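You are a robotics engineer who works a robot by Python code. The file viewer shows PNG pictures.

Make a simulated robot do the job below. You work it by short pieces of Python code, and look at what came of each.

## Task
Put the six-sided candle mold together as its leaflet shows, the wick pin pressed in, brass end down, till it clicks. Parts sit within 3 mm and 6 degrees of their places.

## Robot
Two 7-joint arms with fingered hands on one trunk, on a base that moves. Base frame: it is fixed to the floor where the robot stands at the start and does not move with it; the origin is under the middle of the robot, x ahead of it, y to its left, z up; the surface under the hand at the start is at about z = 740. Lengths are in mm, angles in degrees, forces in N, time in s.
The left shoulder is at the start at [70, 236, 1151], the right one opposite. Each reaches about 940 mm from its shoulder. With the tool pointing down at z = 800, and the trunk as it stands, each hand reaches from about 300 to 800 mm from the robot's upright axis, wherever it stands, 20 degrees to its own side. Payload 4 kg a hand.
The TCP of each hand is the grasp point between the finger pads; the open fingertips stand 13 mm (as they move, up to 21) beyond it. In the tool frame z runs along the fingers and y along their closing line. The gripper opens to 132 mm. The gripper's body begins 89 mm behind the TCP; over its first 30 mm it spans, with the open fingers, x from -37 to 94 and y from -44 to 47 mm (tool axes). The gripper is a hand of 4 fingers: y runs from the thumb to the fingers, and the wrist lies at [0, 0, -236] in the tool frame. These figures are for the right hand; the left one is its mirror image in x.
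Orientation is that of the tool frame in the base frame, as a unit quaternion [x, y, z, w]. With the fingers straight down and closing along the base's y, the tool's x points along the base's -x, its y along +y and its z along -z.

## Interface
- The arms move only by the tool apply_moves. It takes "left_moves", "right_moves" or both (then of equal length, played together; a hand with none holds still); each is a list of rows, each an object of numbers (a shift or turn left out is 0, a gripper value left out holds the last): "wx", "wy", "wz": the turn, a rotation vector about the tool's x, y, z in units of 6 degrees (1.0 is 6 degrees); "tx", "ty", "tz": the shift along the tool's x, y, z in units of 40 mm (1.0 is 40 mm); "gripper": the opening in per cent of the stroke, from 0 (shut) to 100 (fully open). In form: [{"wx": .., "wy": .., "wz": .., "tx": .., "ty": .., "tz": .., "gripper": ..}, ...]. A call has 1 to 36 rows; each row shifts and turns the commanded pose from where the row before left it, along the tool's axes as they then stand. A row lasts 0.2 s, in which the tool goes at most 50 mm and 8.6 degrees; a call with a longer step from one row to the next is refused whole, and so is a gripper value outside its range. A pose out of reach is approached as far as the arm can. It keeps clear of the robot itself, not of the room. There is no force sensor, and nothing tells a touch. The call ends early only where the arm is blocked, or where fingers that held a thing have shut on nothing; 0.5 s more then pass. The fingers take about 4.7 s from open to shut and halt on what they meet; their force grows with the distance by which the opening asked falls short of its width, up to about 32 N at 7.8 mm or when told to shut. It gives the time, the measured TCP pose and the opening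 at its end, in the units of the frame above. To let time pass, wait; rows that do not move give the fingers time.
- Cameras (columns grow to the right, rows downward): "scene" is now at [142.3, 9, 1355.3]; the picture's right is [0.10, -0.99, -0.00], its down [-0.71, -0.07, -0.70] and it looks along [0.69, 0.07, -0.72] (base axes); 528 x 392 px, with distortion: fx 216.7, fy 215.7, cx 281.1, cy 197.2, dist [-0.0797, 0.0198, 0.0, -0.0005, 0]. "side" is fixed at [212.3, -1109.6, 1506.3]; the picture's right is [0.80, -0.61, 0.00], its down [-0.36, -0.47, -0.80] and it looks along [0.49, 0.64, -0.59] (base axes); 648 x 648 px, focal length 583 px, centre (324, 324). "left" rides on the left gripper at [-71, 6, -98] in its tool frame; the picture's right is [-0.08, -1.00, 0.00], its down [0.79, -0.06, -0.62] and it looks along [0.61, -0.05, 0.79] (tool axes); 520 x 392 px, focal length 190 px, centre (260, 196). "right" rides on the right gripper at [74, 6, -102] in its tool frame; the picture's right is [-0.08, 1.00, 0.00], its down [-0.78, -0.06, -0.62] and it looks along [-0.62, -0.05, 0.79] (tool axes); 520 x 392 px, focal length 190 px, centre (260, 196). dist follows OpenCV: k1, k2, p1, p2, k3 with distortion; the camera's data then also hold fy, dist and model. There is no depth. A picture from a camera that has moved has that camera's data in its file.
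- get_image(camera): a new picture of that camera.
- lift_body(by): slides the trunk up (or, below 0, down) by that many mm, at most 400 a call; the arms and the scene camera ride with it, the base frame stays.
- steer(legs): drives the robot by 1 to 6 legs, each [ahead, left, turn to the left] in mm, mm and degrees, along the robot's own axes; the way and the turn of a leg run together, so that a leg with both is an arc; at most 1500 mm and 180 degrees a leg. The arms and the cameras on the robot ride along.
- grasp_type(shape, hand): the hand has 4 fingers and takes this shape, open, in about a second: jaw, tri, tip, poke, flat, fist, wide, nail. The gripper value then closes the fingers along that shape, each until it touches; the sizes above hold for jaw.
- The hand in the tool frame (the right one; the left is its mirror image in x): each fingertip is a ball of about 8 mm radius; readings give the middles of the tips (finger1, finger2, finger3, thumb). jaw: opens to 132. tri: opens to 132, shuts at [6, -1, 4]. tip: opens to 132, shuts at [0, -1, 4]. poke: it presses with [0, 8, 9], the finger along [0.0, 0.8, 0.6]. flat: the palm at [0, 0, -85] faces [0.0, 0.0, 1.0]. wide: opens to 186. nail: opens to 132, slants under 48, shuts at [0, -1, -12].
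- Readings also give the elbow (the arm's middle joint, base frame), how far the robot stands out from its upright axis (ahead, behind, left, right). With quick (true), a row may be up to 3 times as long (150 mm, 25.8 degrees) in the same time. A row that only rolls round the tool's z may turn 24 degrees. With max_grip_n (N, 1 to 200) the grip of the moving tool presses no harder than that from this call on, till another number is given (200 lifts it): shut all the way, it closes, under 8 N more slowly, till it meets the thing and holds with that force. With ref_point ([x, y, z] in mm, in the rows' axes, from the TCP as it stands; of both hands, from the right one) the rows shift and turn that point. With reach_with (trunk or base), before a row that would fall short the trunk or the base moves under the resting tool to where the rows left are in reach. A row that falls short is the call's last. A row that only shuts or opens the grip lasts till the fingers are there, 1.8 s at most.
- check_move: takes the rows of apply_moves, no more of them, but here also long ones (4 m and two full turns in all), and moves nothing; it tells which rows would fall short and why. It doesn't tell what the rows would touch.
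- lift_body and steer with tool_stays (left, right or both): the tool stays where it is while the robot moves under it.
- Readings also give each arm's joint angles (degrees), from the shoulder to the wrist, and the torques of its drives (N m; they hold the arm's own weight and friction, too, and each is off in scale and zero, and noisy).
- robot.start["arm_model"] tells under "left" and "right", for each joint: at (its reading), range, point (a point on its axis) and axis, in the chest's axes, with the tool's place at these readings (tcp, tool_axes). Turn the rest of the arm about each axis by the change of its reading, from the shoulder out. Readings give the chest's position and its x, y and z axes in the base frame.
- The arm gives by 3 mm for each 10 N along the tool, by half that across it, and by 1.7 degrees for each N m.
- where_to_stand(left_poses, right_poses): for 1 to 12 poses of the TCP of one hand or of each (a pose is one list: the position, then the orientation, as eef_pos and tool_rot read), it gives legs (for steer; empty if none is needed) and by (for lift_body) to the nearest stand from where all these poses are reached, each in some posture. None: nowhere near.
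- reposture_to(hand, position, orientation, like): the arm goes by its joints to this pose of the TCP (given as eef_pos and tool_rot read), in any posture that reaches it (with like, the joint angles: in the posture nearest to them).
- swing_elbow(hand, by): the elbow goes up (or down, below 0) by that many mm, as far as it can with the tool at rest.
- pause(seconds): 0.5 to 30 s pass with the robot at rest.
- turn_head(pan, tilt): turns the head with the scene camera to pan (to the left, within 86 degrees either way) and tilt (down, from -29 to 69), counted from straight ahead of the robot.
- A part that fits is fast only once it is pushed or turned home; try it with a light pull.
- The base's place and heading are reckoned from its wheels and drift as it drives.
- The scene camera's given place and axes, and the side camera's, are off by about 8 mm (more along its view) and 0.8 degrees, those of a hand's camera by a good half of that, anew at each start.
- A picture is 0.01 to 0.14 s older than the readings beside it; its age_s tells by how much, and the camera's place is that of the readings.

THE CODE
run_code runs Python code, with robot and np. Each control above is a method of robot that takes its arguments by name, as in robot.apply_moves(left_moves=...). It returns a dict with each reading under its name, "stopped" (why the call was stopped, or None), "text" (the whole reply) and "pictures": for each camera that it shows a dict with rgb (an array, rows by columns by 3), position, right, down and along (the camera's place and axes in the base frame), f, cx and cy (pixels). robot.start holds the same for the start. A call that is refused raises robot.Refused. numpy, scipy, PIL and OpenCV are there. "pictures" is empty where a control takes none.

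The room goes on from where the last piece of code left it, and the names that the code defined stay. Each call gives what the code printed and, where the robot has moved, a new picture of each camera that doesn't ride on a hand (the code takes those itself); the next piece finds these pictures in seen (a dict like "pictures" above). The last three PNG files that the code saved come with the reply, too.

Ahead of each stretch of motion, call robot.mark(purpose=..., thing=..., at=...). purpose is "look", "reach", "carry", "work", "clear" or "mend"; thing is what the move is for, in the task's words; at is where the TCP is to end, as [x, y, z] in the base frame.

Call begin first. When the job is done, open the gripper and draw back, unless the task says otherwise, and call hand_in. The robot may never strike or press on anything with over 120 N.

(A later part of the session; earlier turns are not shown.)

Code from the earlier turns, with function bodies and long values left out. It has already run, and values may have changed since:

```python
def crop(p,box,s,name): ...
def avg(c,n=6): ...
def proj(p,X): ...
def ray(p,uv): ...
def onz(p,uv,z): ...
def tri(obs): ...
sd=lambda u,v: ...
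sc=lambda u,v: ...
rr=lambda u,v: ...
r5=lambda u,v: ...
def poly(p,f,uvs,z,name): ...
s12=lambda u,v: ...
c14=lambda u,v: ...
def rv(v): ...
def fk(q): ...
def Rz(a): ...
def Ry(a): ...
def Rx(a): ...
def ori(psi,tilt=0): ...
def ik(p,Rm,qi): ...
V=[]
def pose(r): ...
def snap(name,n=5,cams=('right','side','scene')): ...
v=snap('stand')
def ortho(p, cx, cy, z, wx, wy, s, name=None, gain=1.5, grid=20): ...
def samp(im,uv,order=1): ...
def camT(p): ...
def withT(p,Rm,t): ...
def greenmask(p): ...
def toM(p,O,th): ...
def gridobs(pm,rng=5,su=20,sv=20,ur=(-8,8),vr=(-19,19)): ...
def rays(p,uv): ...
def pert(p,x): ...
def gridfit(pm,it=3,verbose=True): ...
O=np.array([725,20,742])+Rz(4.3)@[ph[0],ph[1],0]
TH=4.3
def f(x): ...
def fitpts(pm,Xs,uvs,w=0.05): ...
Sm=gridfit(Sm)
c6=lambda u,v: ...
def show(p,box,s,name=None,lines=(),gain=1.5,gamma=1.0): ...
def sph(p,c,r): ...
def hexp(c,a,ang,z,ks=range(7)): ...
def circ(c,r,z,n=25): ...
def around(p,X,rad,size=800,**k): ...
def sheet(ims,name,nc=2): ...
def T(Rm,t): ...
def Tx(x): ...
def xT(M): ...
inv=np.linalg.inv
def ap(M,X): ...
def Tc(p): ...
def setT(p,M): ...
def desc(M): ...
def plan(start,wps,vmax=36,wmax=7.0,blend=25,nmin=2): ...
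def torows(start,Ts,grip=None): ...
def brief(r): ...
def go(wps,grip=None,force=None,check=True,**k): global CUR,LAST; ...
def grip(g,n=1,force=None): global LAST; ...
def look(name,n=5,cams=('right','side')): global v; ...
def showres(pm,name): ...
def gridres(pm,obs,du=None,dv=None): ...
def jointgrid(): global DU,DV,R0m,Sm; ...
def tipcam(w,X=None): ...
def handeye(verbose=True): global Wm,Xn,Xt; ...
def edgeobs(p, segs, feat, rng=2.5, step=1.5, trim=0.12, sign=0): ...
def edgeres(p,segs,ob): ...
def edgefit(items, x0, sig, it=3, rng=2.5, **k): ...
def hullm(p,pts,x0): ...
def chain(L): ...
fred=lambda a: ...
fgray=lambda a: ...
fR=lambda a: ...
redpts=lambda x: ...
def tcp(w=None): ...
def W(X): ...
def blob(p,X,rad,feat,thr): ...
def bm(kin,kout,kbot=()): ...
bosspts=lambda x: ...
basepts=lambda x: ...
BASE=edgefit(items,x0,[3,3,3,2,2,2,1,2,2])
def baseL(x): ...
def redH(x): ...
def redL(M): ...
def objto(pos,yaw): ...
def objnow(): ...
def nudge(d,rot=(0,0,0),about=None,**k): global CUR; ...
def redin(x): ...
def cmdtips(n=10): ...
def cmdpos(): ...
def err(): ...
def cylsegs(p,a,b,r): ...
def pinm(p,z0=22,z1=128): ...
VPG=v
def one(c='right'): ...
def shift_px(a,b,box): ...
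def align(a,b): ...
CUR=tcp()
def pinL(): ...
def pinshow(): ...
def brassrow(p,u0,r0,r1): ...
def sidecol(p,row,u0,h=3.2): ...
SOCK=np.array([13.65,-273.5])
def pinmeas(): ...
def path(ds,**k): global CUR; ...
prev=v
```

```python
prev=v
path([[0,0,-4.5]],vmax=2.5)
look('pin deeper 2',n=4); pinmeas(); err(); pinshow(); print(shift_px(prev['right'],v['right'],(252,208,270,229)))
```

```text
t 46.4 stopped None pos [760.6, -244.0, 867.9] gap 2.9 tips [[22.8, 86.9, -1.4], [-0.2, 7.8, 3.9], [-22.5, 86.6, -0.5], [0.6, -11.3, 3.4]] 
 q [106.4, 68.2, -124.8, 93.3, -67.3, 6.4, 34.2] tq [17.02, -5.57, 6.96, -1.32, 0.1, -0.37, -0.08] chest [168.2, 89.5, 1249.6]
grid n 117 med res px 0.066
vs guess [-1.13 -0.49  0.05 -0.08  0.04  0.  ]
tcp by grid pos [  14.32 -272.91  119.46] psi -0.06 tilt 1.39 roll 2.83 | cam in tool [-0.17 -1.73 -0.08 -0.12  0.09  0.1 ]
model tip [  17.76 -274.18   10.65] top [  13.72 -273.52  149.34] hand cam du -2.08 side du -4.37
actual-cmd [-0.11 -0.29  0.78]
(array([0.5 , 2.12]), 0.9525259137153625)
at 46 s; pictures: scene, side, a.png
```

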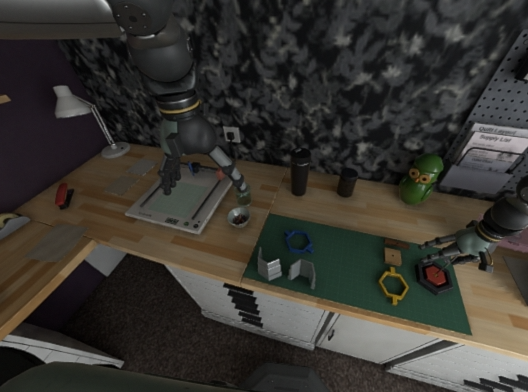

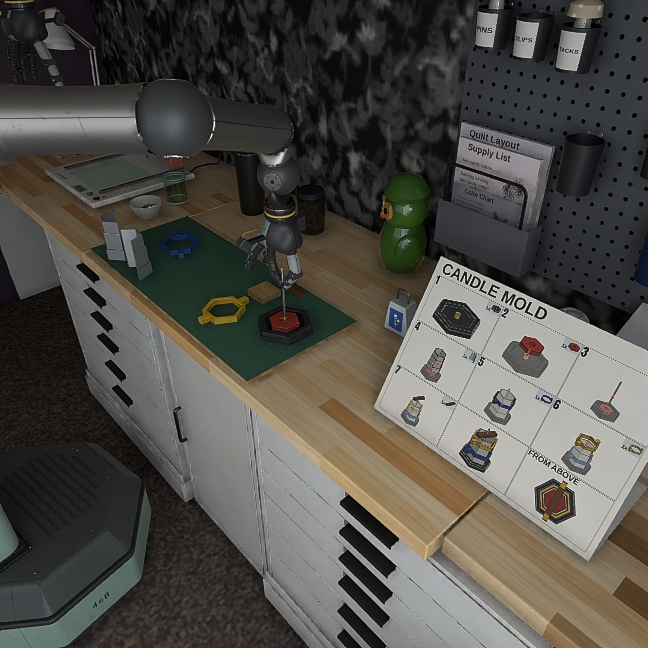

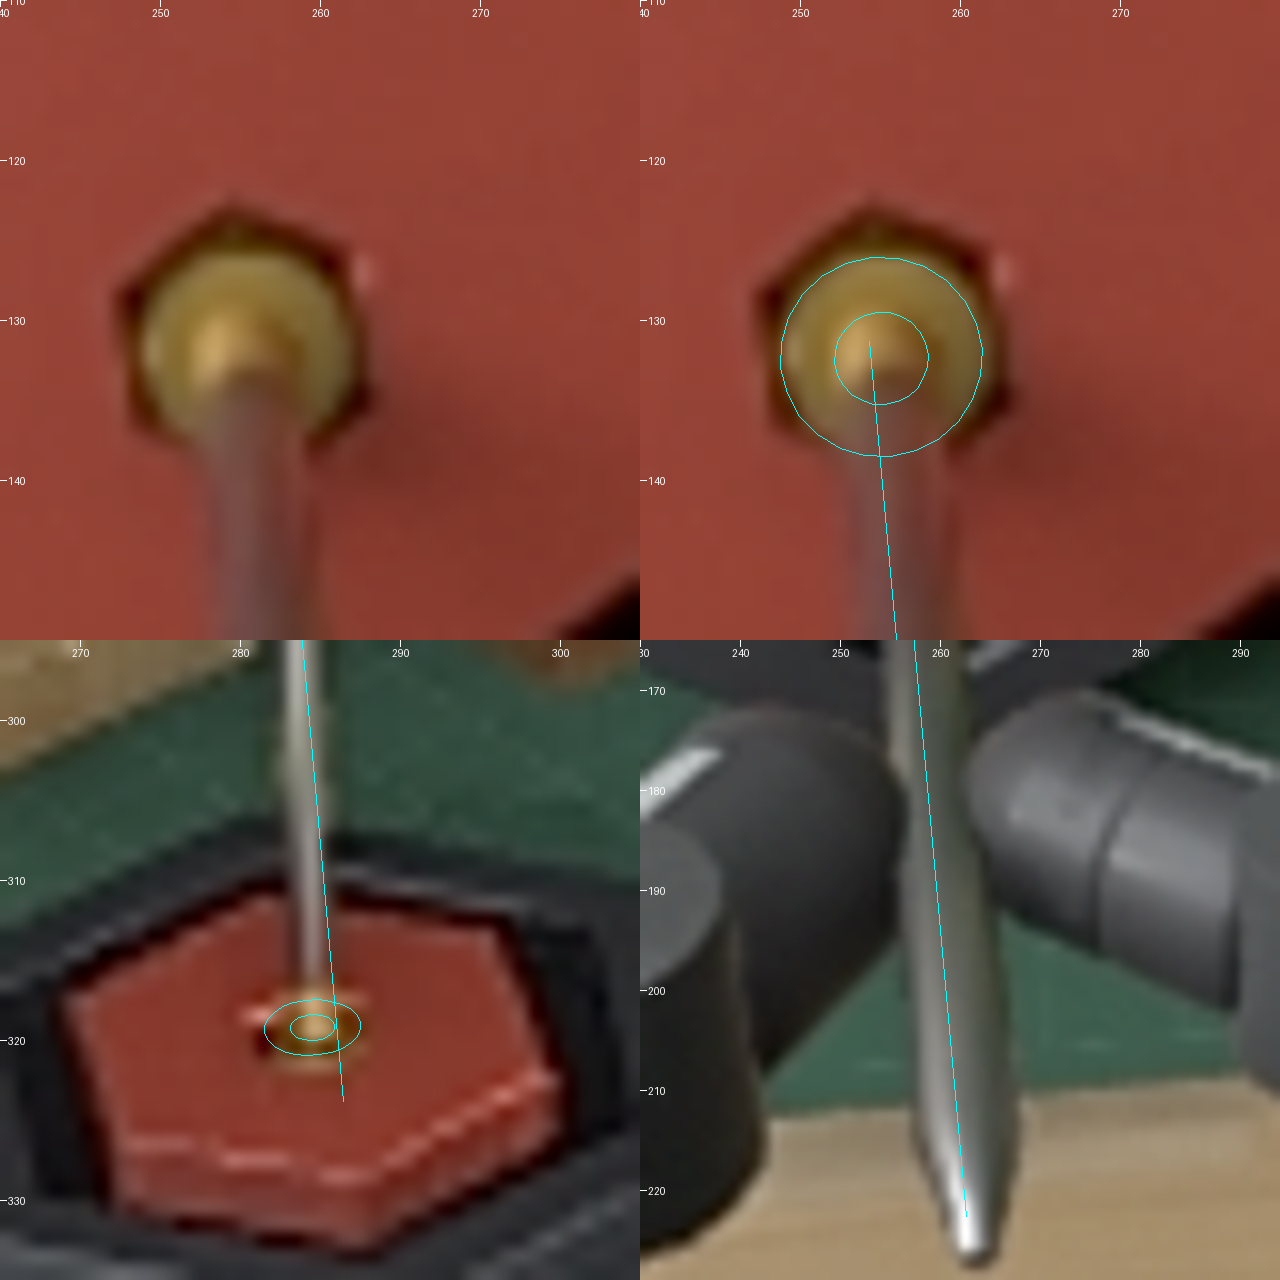

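```python
grip(17)
CUR=tcp()
go([T(ori(0),[13.6,-273.0,73])],vmax=16,check=False)
look('palm near',n=4); err()
def pinvert(zt): return [np.array([[*SOCK,24.5],[*SOCK,zt]])]
sheet([show(v['pm'],(200,120,330,380),3.5,None,pinvert(151),gamma=.7,gain=1.3),show(v['pm'],(240,130,285,175),18,None,baseL(BASE)[3:],gamma=.8,gain=1.3)],'a.png')
```

```text
t 48.0 stopped None pos [759.9, -245.1, 866.4] gap 22.5 tips [[23.1, 101.7, -11.2], [0.4, 18.5, 5.6], [-22.8, 100.4, -11.0], [0.2, -21.0, 2.6]] 
 q [106.2, 68.3, -124.9, 93.3, -67.1, 6.3, 34.2] tq [18.76, -5.57, 8.48, -1.78, 0.24, -0.34, -0.07] chest [168.3, 89.4, 1249.6]
t 49.5 stopped None pos [758.1, -244.0, 819.9] gap 22.5 tips [[22.8, 101.4, -10.5], [0.4, 18.5, 5.6], [-22.7, 102.7, -12.1], [0.2, -21.0, 2.6]] 
 q [98.5, 64.7, -123.5, 90.1, -64.0, 3.6, 35.0] tq [20.17, -2.06, 8.43, -1.74, -0.03, -0.34, -0.12] chest [167.6, 89.6, 1248.6]
grid n 70 med res px 0.058
vs guess [-1.44  0.32  0.41  0.09  0.13  0.02]
tcp by grid pos [  12.23 -272.99   71.74] psi -0.08 tilt -0.07 roll 0.16 | cam in tool [-0.22 -0.74 -0.53 -0.03  0.11  0.21]
actual-cmd [-1.45 -0.21 -0.34]
at 49 s; pictures: scene, side, a.png
```

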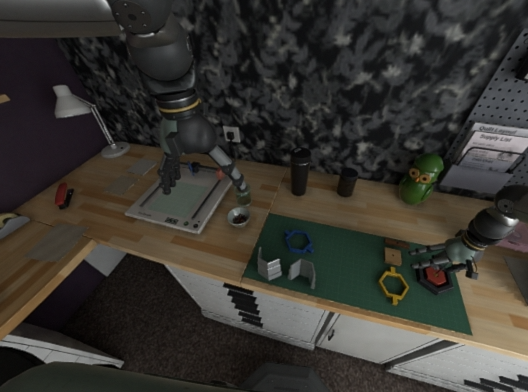

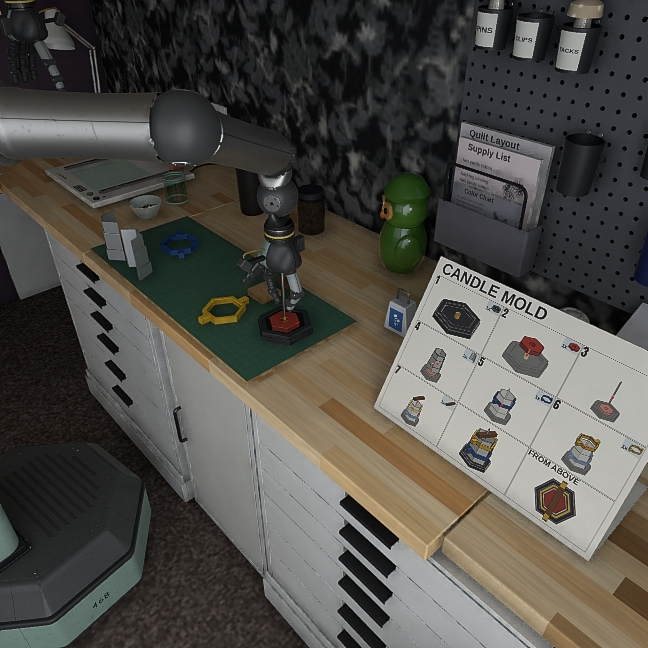

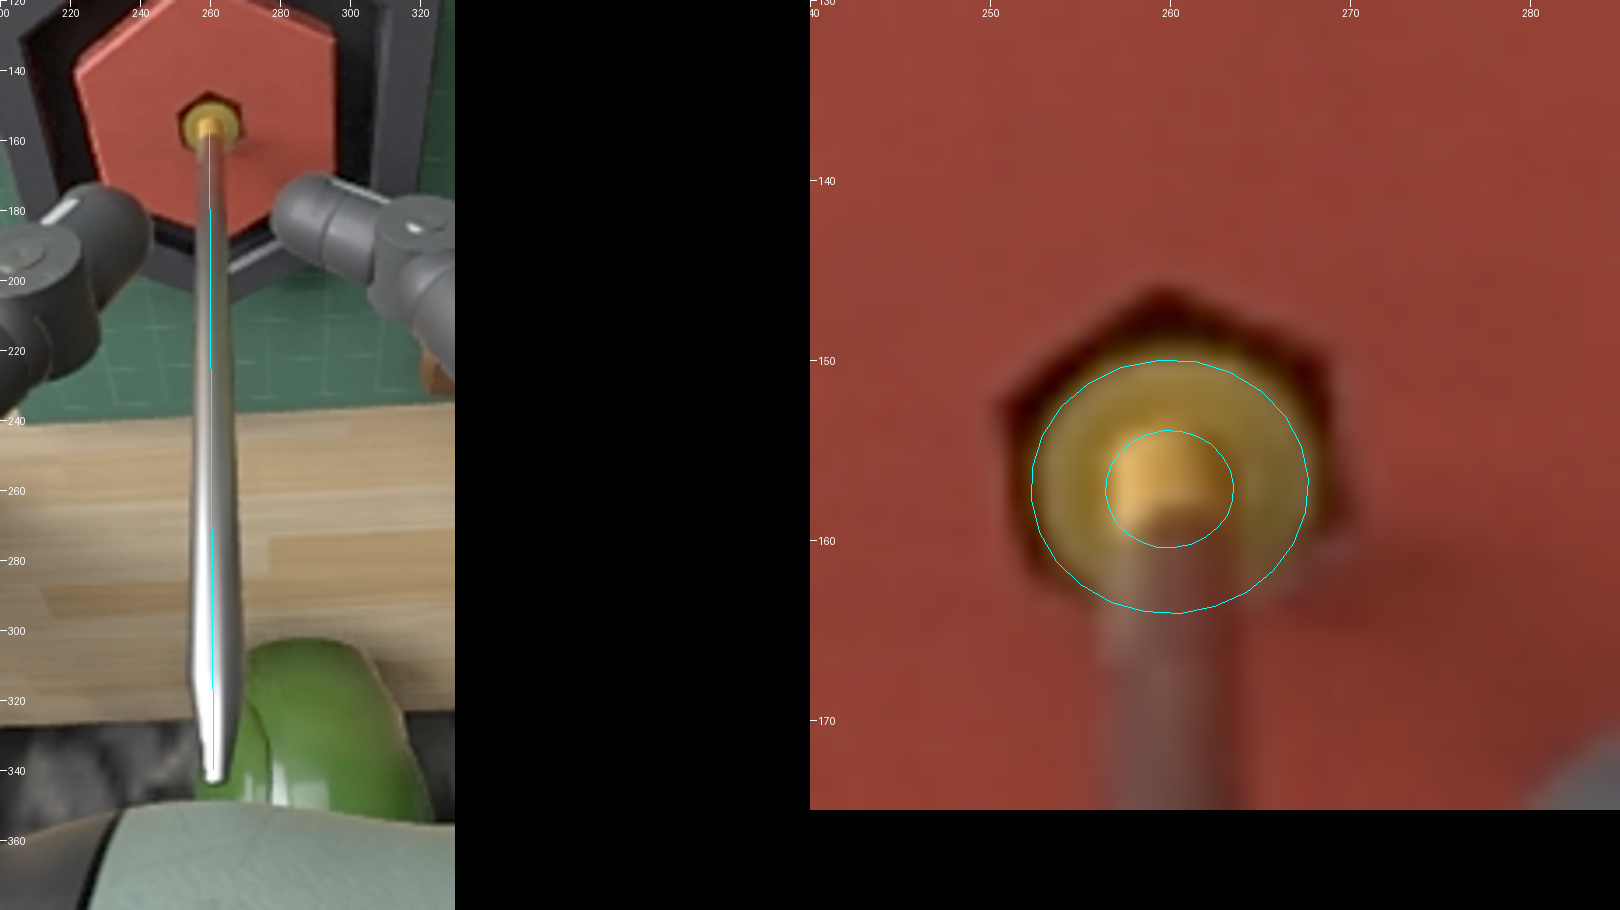

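```python
def brassz(w=None):
    w=w or v; p=w['pm']; uv=proj(p,[SOCK[0]-2.8,SOCK[1],31])[0]; r_=brassrow(p,uv[0]-.3,uv[1]-4,uv[1]+5); d=ray(p,(uv[0],r_)); return (p['position']+d*((SOCK[0]-2.8-p['position'][0])/d[0]))[2]
print('brass z before',brassz())
robot.mark(purpose='work',thing='wick pin, pressed home with the palm',at=W([13,-273,62]))
path([[0,0,-11.5]],vmax=3)
look('palm press',n=4); err(); print('brass z',brassz())
def pressshow(): sheet([show(v['pm'],(200,120,330,380),3.5,None,pinvert(151),gamma=.7,gain=1.3),show(v['pm'],(240,135,285,180),14,None,gamma=.8,gain=1.3),show(v['sm'],(265,295,305,335),14,None,gamma=.8,gain=1.3)],'a.png',3)
pressshow()
```

```text
brass z before 32.52277085966239
t 51.0 stopped None pos [758.7, -245.0, 810.1] gap 22.5 tips [[22.8, 101.4, -10.5], [0.4, 18.5, 5.6], [-22.7, 102.7, -12.1], [0.2, -21.0, 2.6]] 
 q [96.8, 63.9, -123.6, 88.8, -62.4, 3.6, 34.7] tq [18.12, -2.51, 6.25, -1.42, -0.06, -0.5, -0.11] chest [167.3, 89.5, 1248.4]
grid n 66 med res px 0.048
vs guess [ 1.12  1.    1.09 -0.05  0.09  0.04]
tcp by grid pos [  13.52 -273.31   60.8 ] psi -0.10 tilt 0.02 roll 0.26 | cam in tool [ 0.66 -1.2   0.43 -0.04  0.08  0.14]
actual-cmd [-0.05 -0.56  0.19]
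brass z 32.295311808638886
at 51 s; pictures: scene, side, a.png
```

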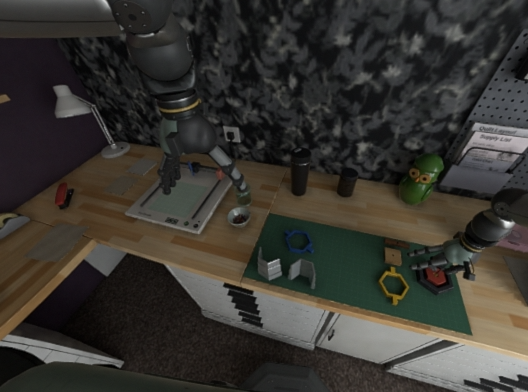

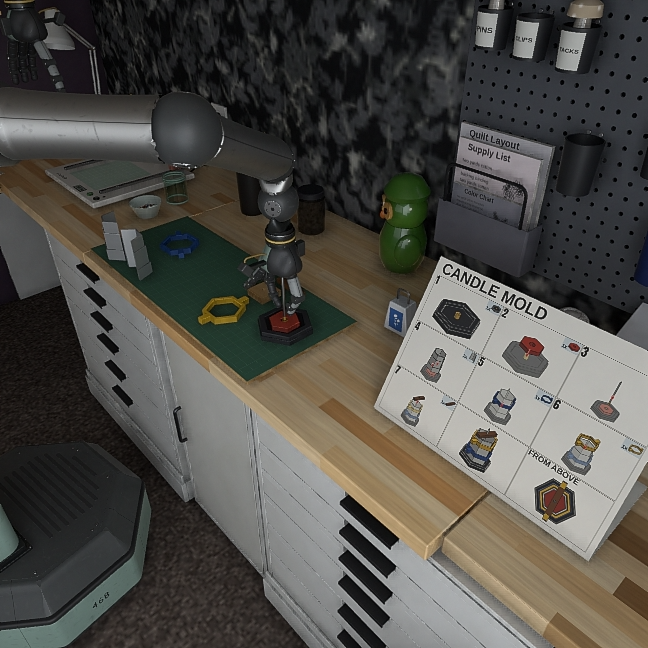

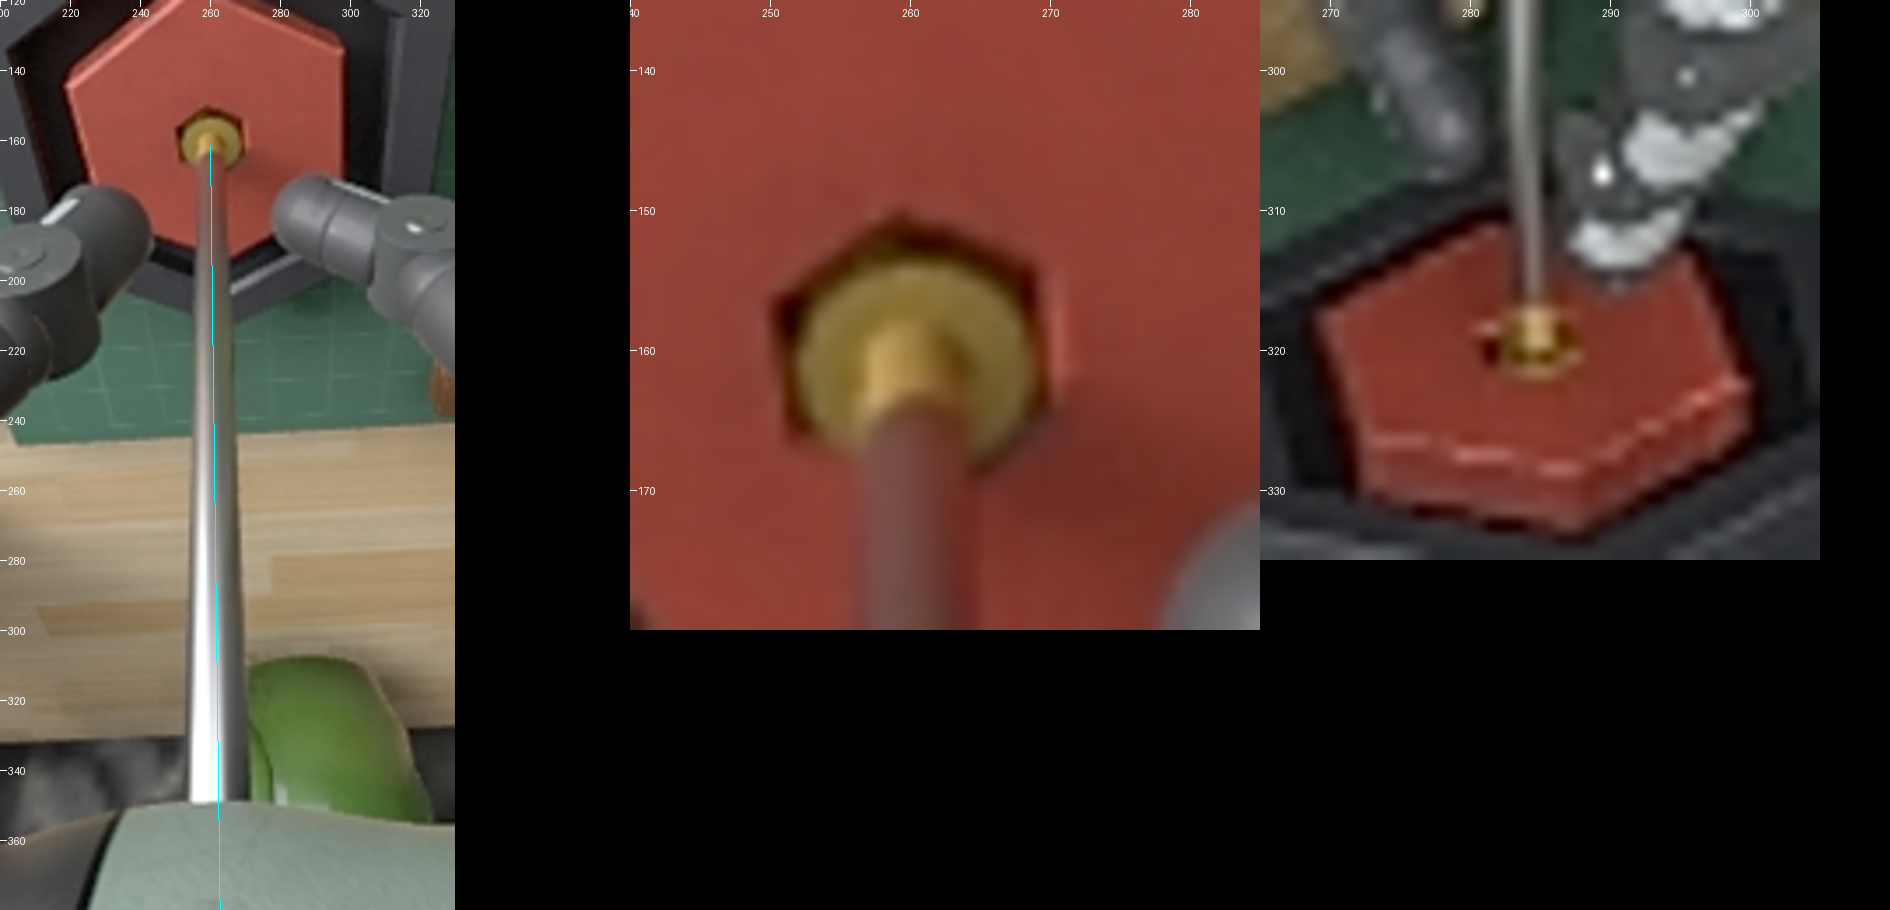

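```python
path([[0,0,-6]],vmax=2.5)
look('palm press 2',n=4); err(); print('brass z',brassz()); pressshow()
```

```text
t 52.4 stopped None pos [760.1, -244.0, 808.1] gap 22.5 tips [[22.8, 101.4, -10.5], [0.4, 18.5, 5.6], [-22.7, 102.7, -12.1], [0.2, -21.0, 2.6]] 
 q [96.5, 63.9, -123.3, 88.6, -62.0, 3.5, 34.7] tq [12.28, -2.08, 4.76, 0.29, 0.35, -0.12, -0.15] chest [166.5, 91.0, 1249.6]
grid n 66 med res px 0.065
vs guess [-0.82 -0.9  -0.56  0.12 -0.11 -0.08]
tcp by grid pos [  14.32 -271.66   59.98] psi -0.14 tilt 0.33 roll 0.39 | cam in tool [-0.01  0.51 -1.01  0.03  0.11  0.06]
actual-cmd [0.82 1.08 5.65]
brass z 32.50011698440932
at 52 s; pictures: scene, side, a.png
```

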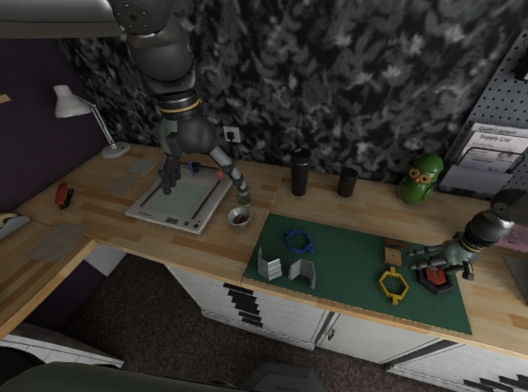

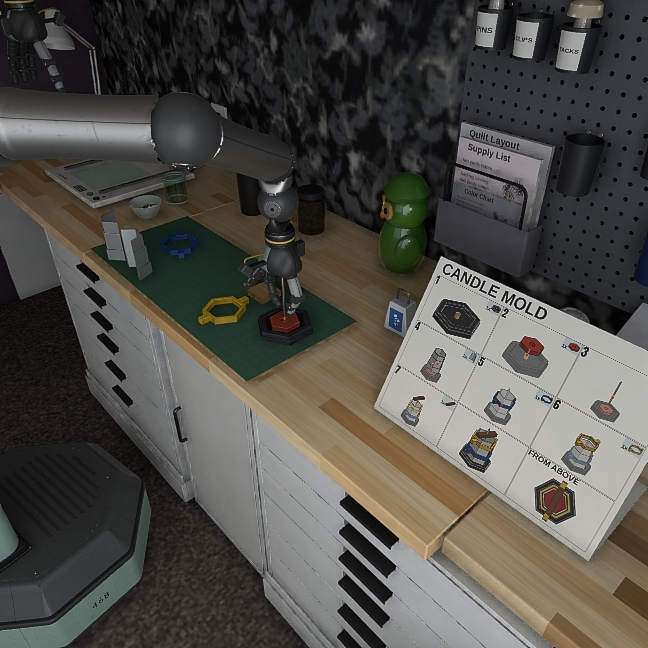

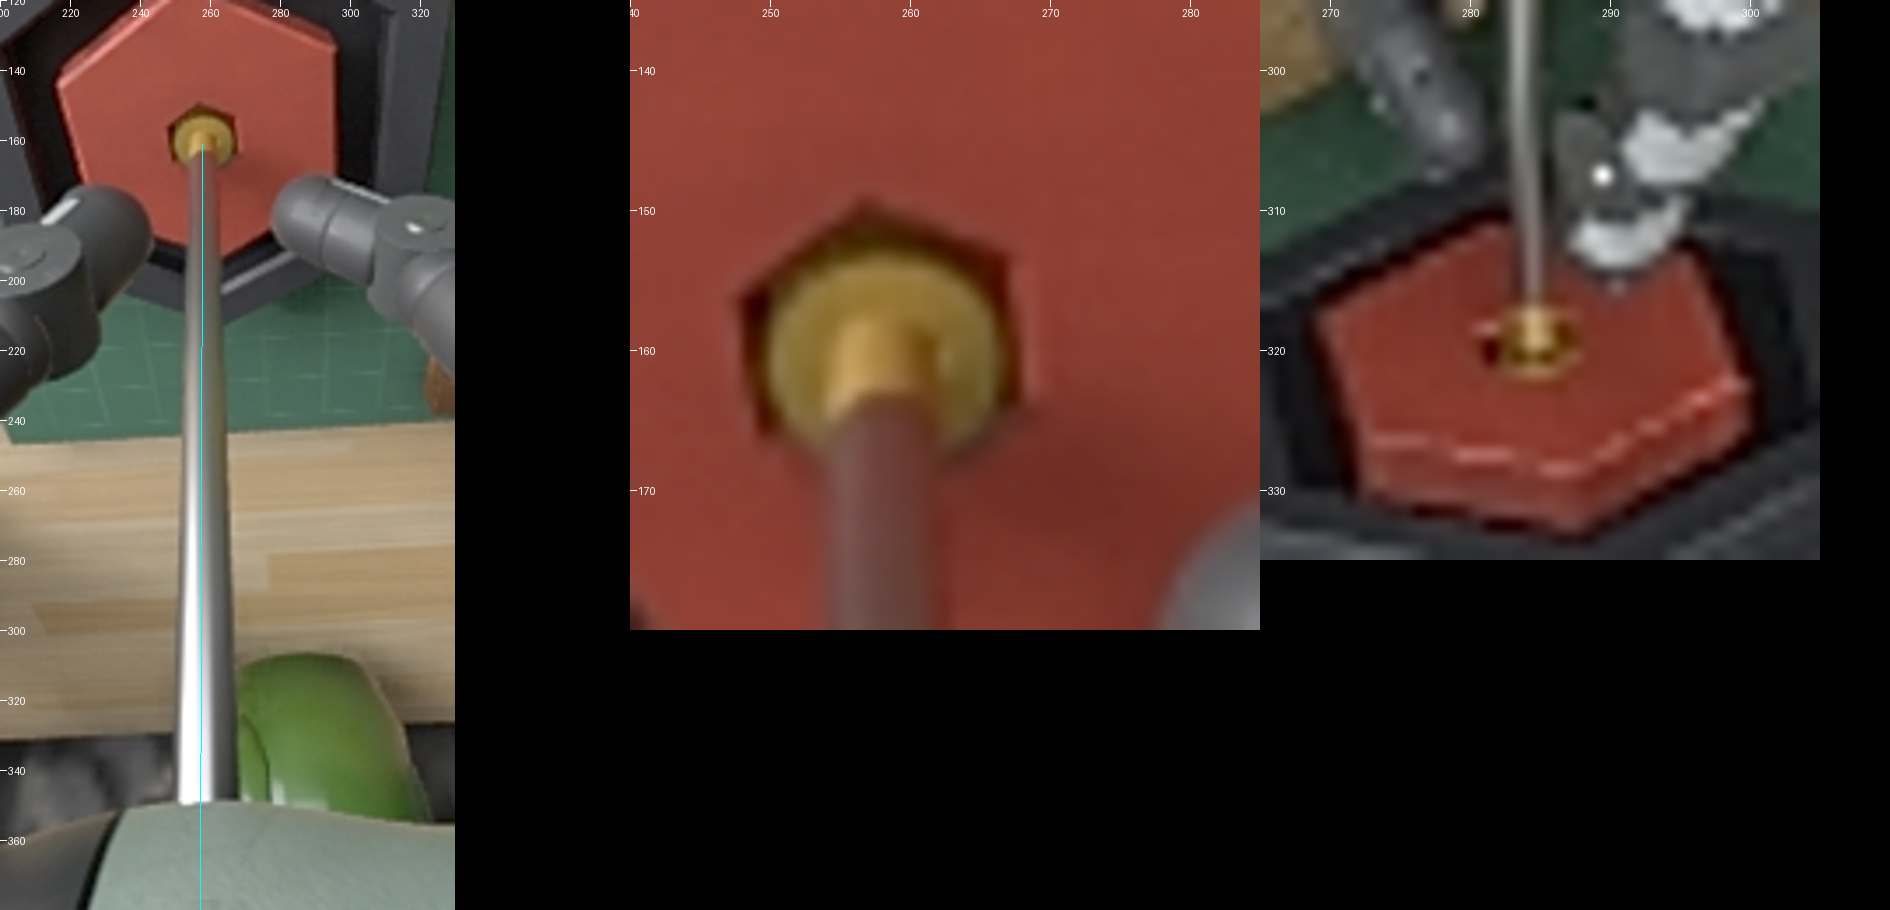

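```python
path([[0,0,-4.5]],vmax=2.5)
look('palm press 3',n=4); err(); print('brass z',brassz()); pressshow()
```

```text
t 53.4 stopped None pos [760.6, -244.2, 807.8] gap 22.5 tips [[22.8, 101.4, -10.5], [0.4, 18.5, 5.6], [-22.7, 102.7, -12.1], [0.2, -21.0, 2.6]] 
 q [96.2, 63.9, -123.3, 88.4, -61.7, 3.4, 34.5] tq [8.53, -2.48, 1.43, -0.15, 0.39, -0.23, -0.14] chest [164.7, 90.9, 1248.0]
grid n 63 med res px 0.048
vs guess [ 0.44  0.07 -0.59 -0.07  0.04  0.02]
tcp by grid pos [  14.77 -271.97   59.58] psi -0.13 tilt 0.55 roll 0.42 | cam in tool [-0.13 -0.09 -0.31 -0.08  0.19  0.06]
actual-cmd [1.26 0.78 9.44]
brass z 32.385861833655994
at 53 s; pictures: scene, side, a.png
```

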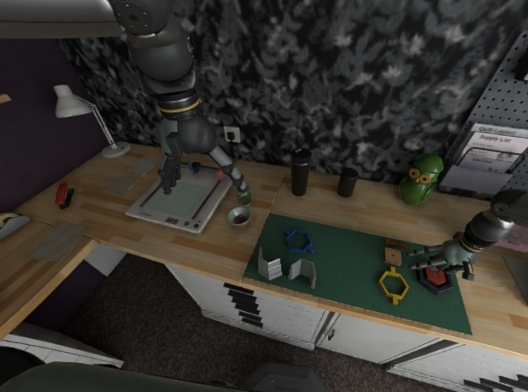

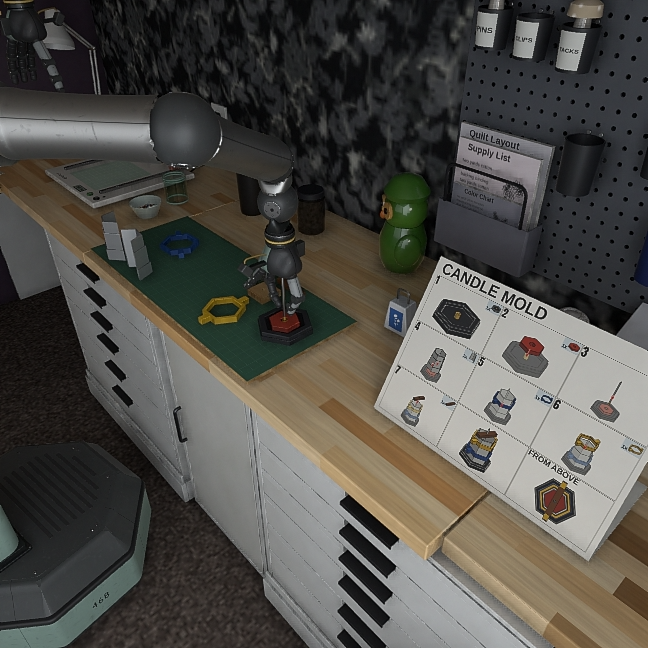

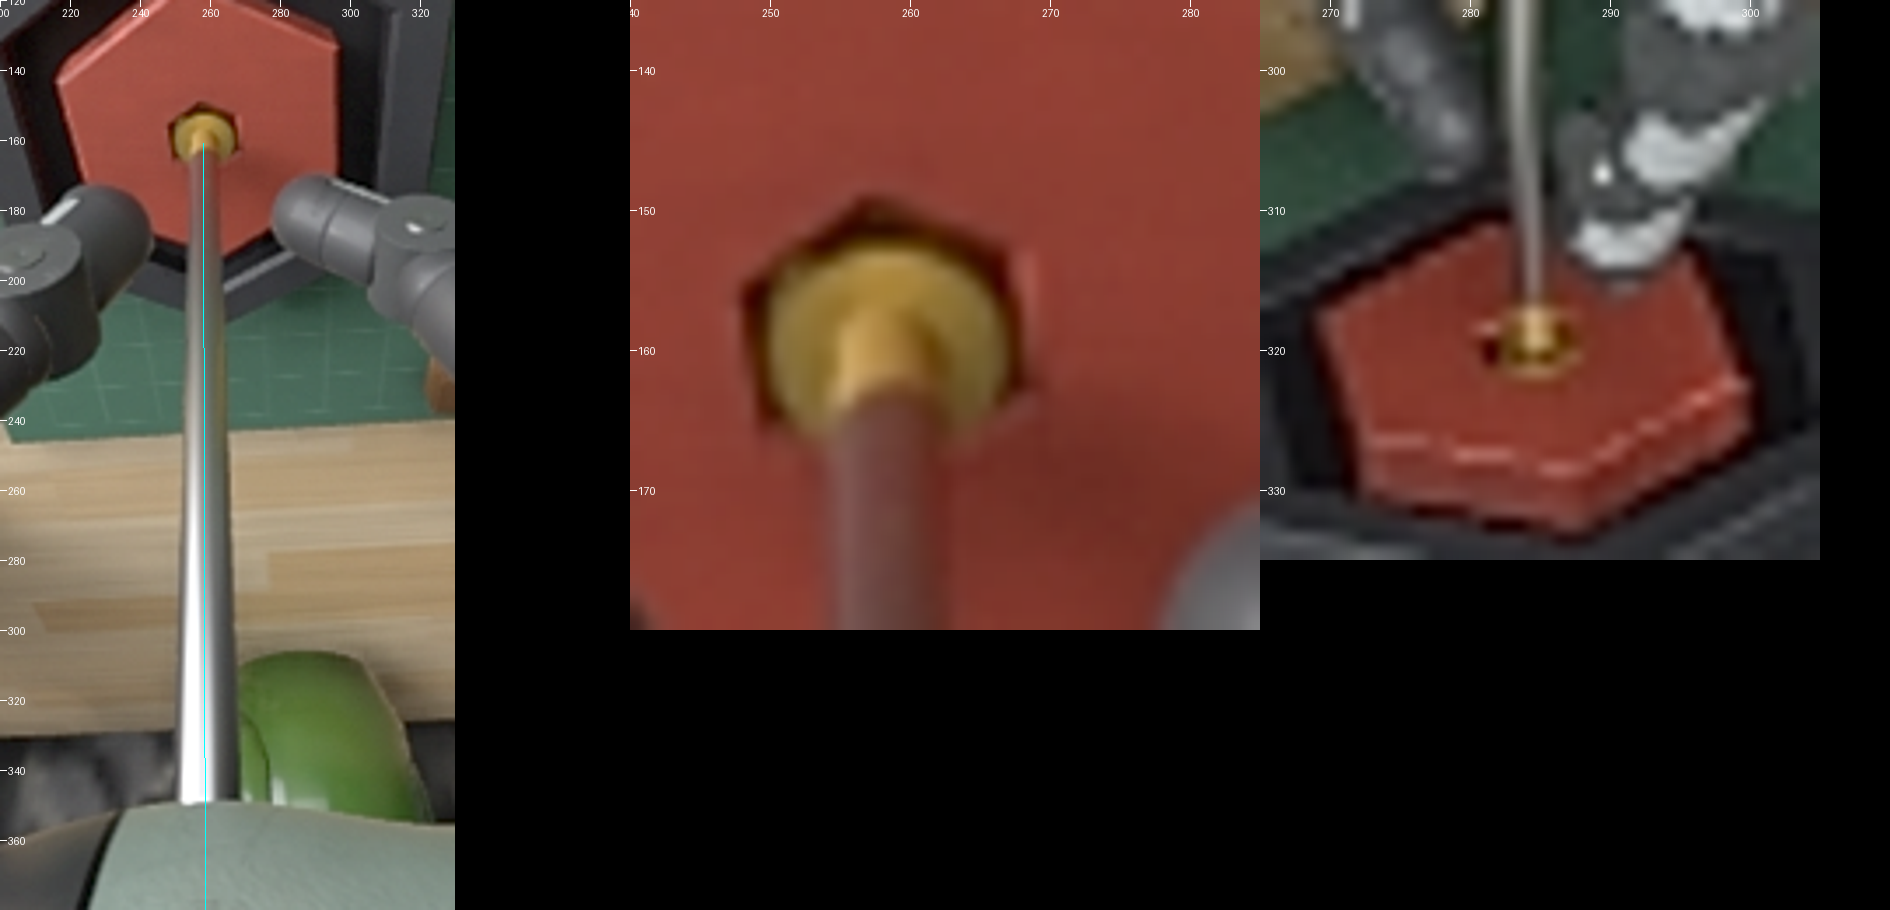

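```python
robot.mark(purpose='work',thing='wick pin, checked with a light pull',at=W([13.7,-272.5,89]))
CUR=T(ori(0),cmdpos())
go([T(ori(0),[14.2,-272.4,85])],check=False,vmax=14)
grip(0,1,force=4)
look('pull 0',n=4); err(); print('brass z',brassz()); vp0=v
path([[0,0,4]],vmax=2.5)
look('pull 1',n=4); err(); print('brass z',brassz())
ims=[]
for w in (vp0,v): ims+=[show(w['pm'],(185,80,335,320),3,None,pinvert(151.9)+baseL(BASE),gamma=.7,gain=1.3),show(w['pm'],(240,128,280,173),14,None,gamma=.8,gain=1.3),show(w['sm'],(255,295,320,350),10,None,baseL(BASE),gamma=.7,gain=1.3)]
sheet(ims,'a.png',3)
```

```text
t 54.7 stopped None pos [759.9, -244.2, 832.6] gap 22.5 tips [[22.8, 101.4, -10.5], [0.4, 18.5, 5.6], [-22.7, 102.7, -12.1], [0.2, -21.0, 2.6]] 
 q [99.3, 65.3, -121.9, 90.8, -66.3, 3.5, 35.0] tq [20.46, -2.94, 8.61, -1.18, 0.1, -0.45, -0.14] chest [168.0, 89.0, 1247.7]
t 57.1 stopped None pos [760.0, -244.3, 832.5] gap 2.2 tips [[23.2, 86.9, -0.5], [0.2, 6.4, 4.9], [-23.5, 88.7, -1.2], [0.0, -11.5, 4.0]] 
 q [99.2, 65.2, -121.8, 90.7, -66.3, 3.6, 35.1] tq [21.34, -4.75, 10.09, -1.44, 0.38, 0.14, -0.18] chest [168.0, 88.7, 1247.7]
grid n 81 med res px 0.07
vs guess [ 0.45 -0.25 -0.04 -0.02 -0.02  0.1 ]
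tcp by grid pos [  13.13 -271.5    84.27] psi -0.11 tilt -0.06 roll 0.17 | cam in tool [ 0.76  0.01 -0.4  -0.11  0.12  0.08]
actual-cmd [-1.06  1.24 -1.21]
brass z 32.93005084417362
t 57.9 stopped None pos [761.7, -245.0, 835.8] gap 1.5 tips [[23.2, 86.9, -0.5], [0.2, 8.1, 4.9], [-22.5, 87.5, -0.9], [0.0, -11.5, 4.0]] 
 q [99.4, 65.2, -121.7, 90.5, -66.7, 3.7, 34.9] tq [22.67, -4.3, 10.39, -1.57, 0.27, -0.37, -0.14] chest [168.2, 88.7, 1247.7]
grid n 80 med res px 0.068
vs guess [ 0.2   0.27 -0.22 -0.05  0.01 -0.04]
tcp by grid pos [  14.59 -271.96   86.8 ] psi -0.09 tilt 0.01 roll 0.24 | cam in tool [ 1.11  0.19  0.78 -0.09  0.11  0.09]
actual-cmd [ 0.13  0.91 -2.65]
brass z 32.856277620353865
at 58 s; pictures: scene, side, a.png
```

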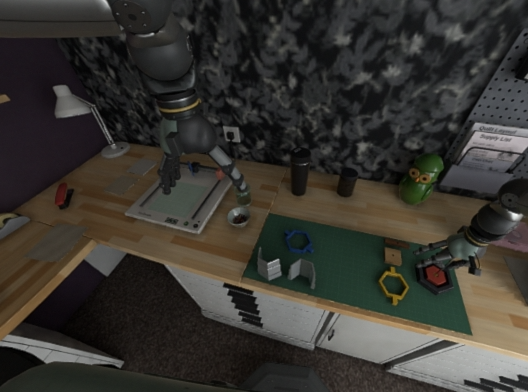

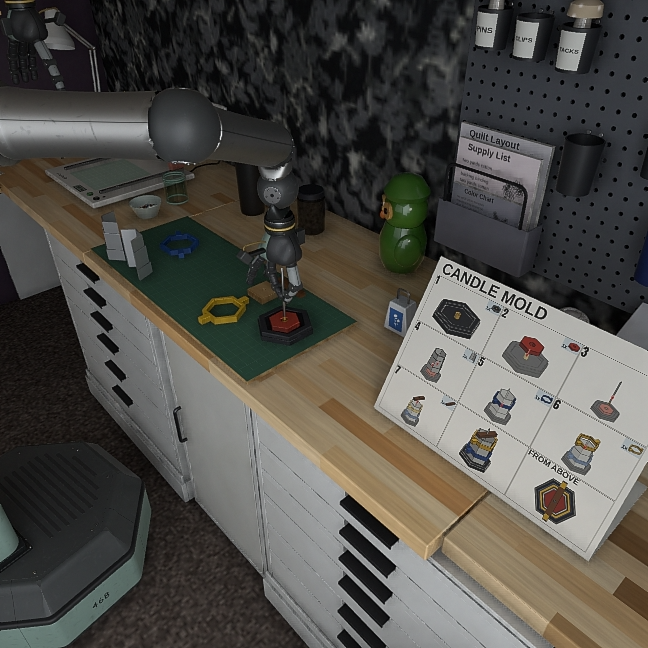

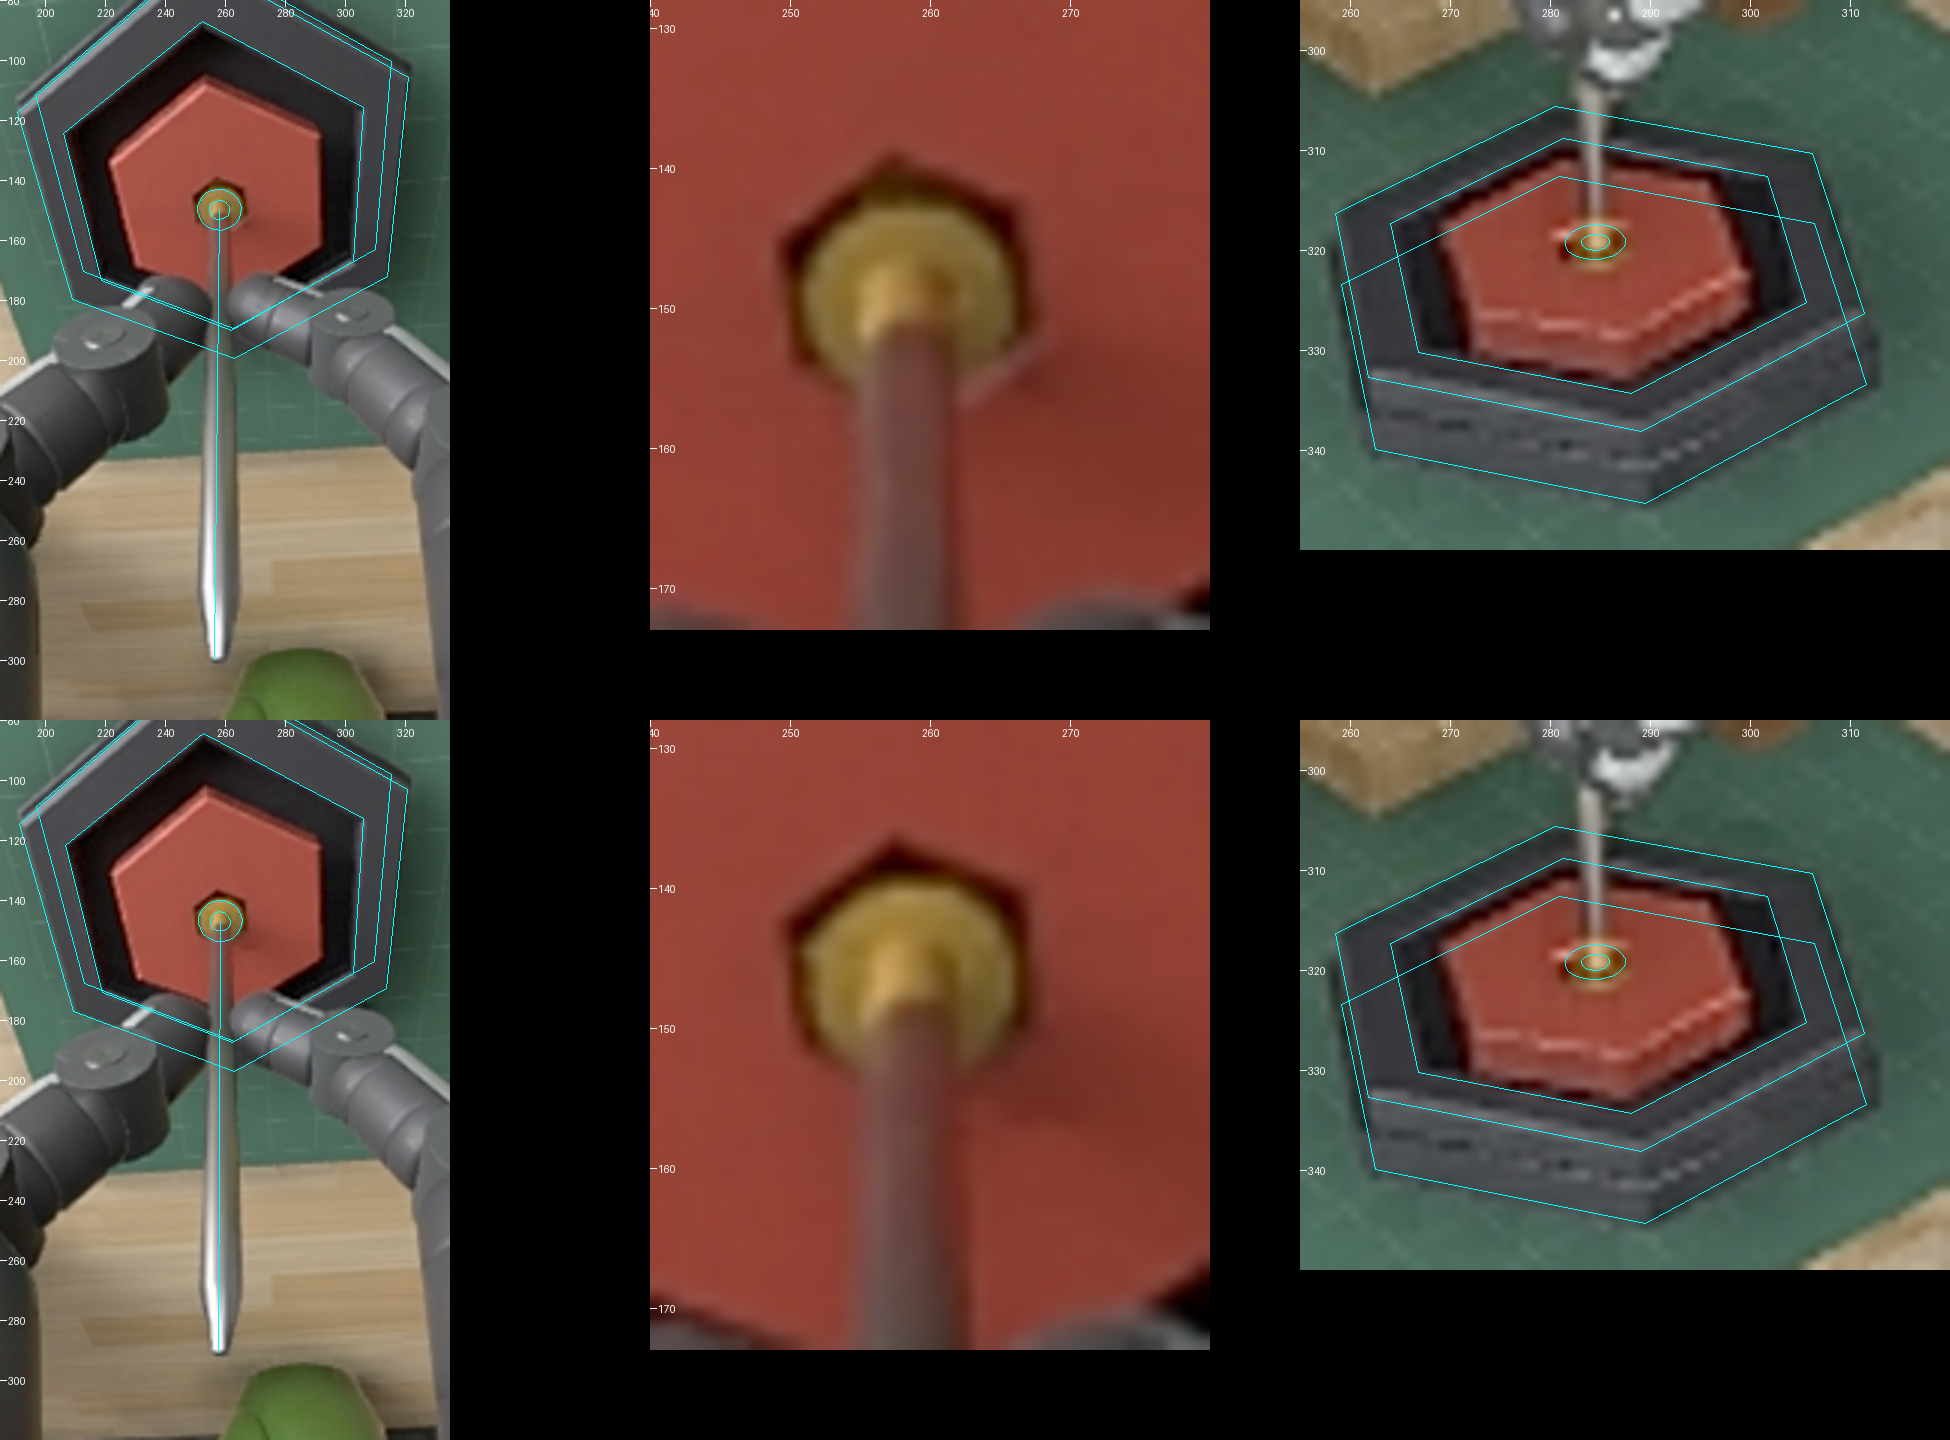

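```python
c=tipcam(VPG)
def onx(p,uv,x): d=ray(p,uv); return p['position']+d*((x-p['position'][0])/d[0])
for n,uv,x,e in [('fDIP',(300.5,184.7),9.3,(315.5,184)),('fPIP',(346,221),10.5,(367,222)),('tDIP',(221.3,192.5),10.5,(238,191)),('tPIP',(165.3,230),12,(189,228))]:
    a=onx(c,uv,x); print(n,a,np.linalg.norm(onx(c,e,x)-a))
# shell: x,y,yaw(normal of middle face), a_in, a_top,a_mid,a_bot, z1,z2,H
def shellL(x,M=None):
    M=T(Rz(x[2]),[x[0],x[1],0]) if M is None else M; ai,at,am,ab,z1,z2,H=x[3:10]
    h=lambda a,z:hexp([0,0],a,-90,z,range(4))
    L=[h(ai,0),h(ai,H),h(at,H),h(at,z2),h(am,z2),h(am,z1),h(ab,z1),h(ab,0)]
    L+=[np.array([l[k] for l in L[:8]]+[L[0][k]]) for k in range(4)]
    return [ap(M,l) for l in L]
Wi=lambda X:ap(inv(T(Rz(TH),O)),X)
SH=[30.5,33.5,36.5,39.5,28,72,100]
SA=[*Wi([588,170,0])[:2],-8]+SH; SB=[*Wi([609,286,0])[:2],160]+SH; print(SA,SB)
Cm=fitpts(toM(V[0]['scene'],O,TH),[[-150,-360,0],[150,-360,0],[-150,360,0],[150,360,0],[60.2,-135,139.6],[13.7,-273.5,24.5],[97.1,-21,12]],[c6(1395,815),c6(1254,300),c6(18,458),c6(180,80),c6(996,216),c6(1175,447),c6(725,247)])
S1=dict(Sm,rgb=V[0]['side']['rgb'])
L=shellL(SA)+shellL(SB)
sheet([show(S1,(90,200,170,290),9,None,l,gamma=.7,gain=1.2) for l in ([],L)]+[show(Cm,(245,235,325,300),9,None,l,gamma=.7,gain=1.2) for l in ([],L)],'a.png')
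sheet([show(V[0]['pm'],(380,0,520,60),11,None,l,gamma=.7,gain=1.2) for l in ([],L)],'b.png',1)
```

```text
fDIP [  9.3   22.77 -11.68] 8.173059349144578
fPIP [ 10.5   36.7  -41.87] 8.21664186901732
tDIP [ 10.5  -20.78 -15.92] 9.132655763304438
tPIP [ 12.   -40.65 -42.77] 10.353558263789594
[np.float64(-123.4599549123119), np.float64(151.44299212338717), -8, 30.5, 33.5, 36.5, 39.5, 28, 72, 100] [np.float64(-93.82153479643046), np.float64(265.5419143489477), 160, 30.5, 33.5, 36.5, 39.5, 28, 72, 100]
at 58 s; pictures: a.png, b.png
```

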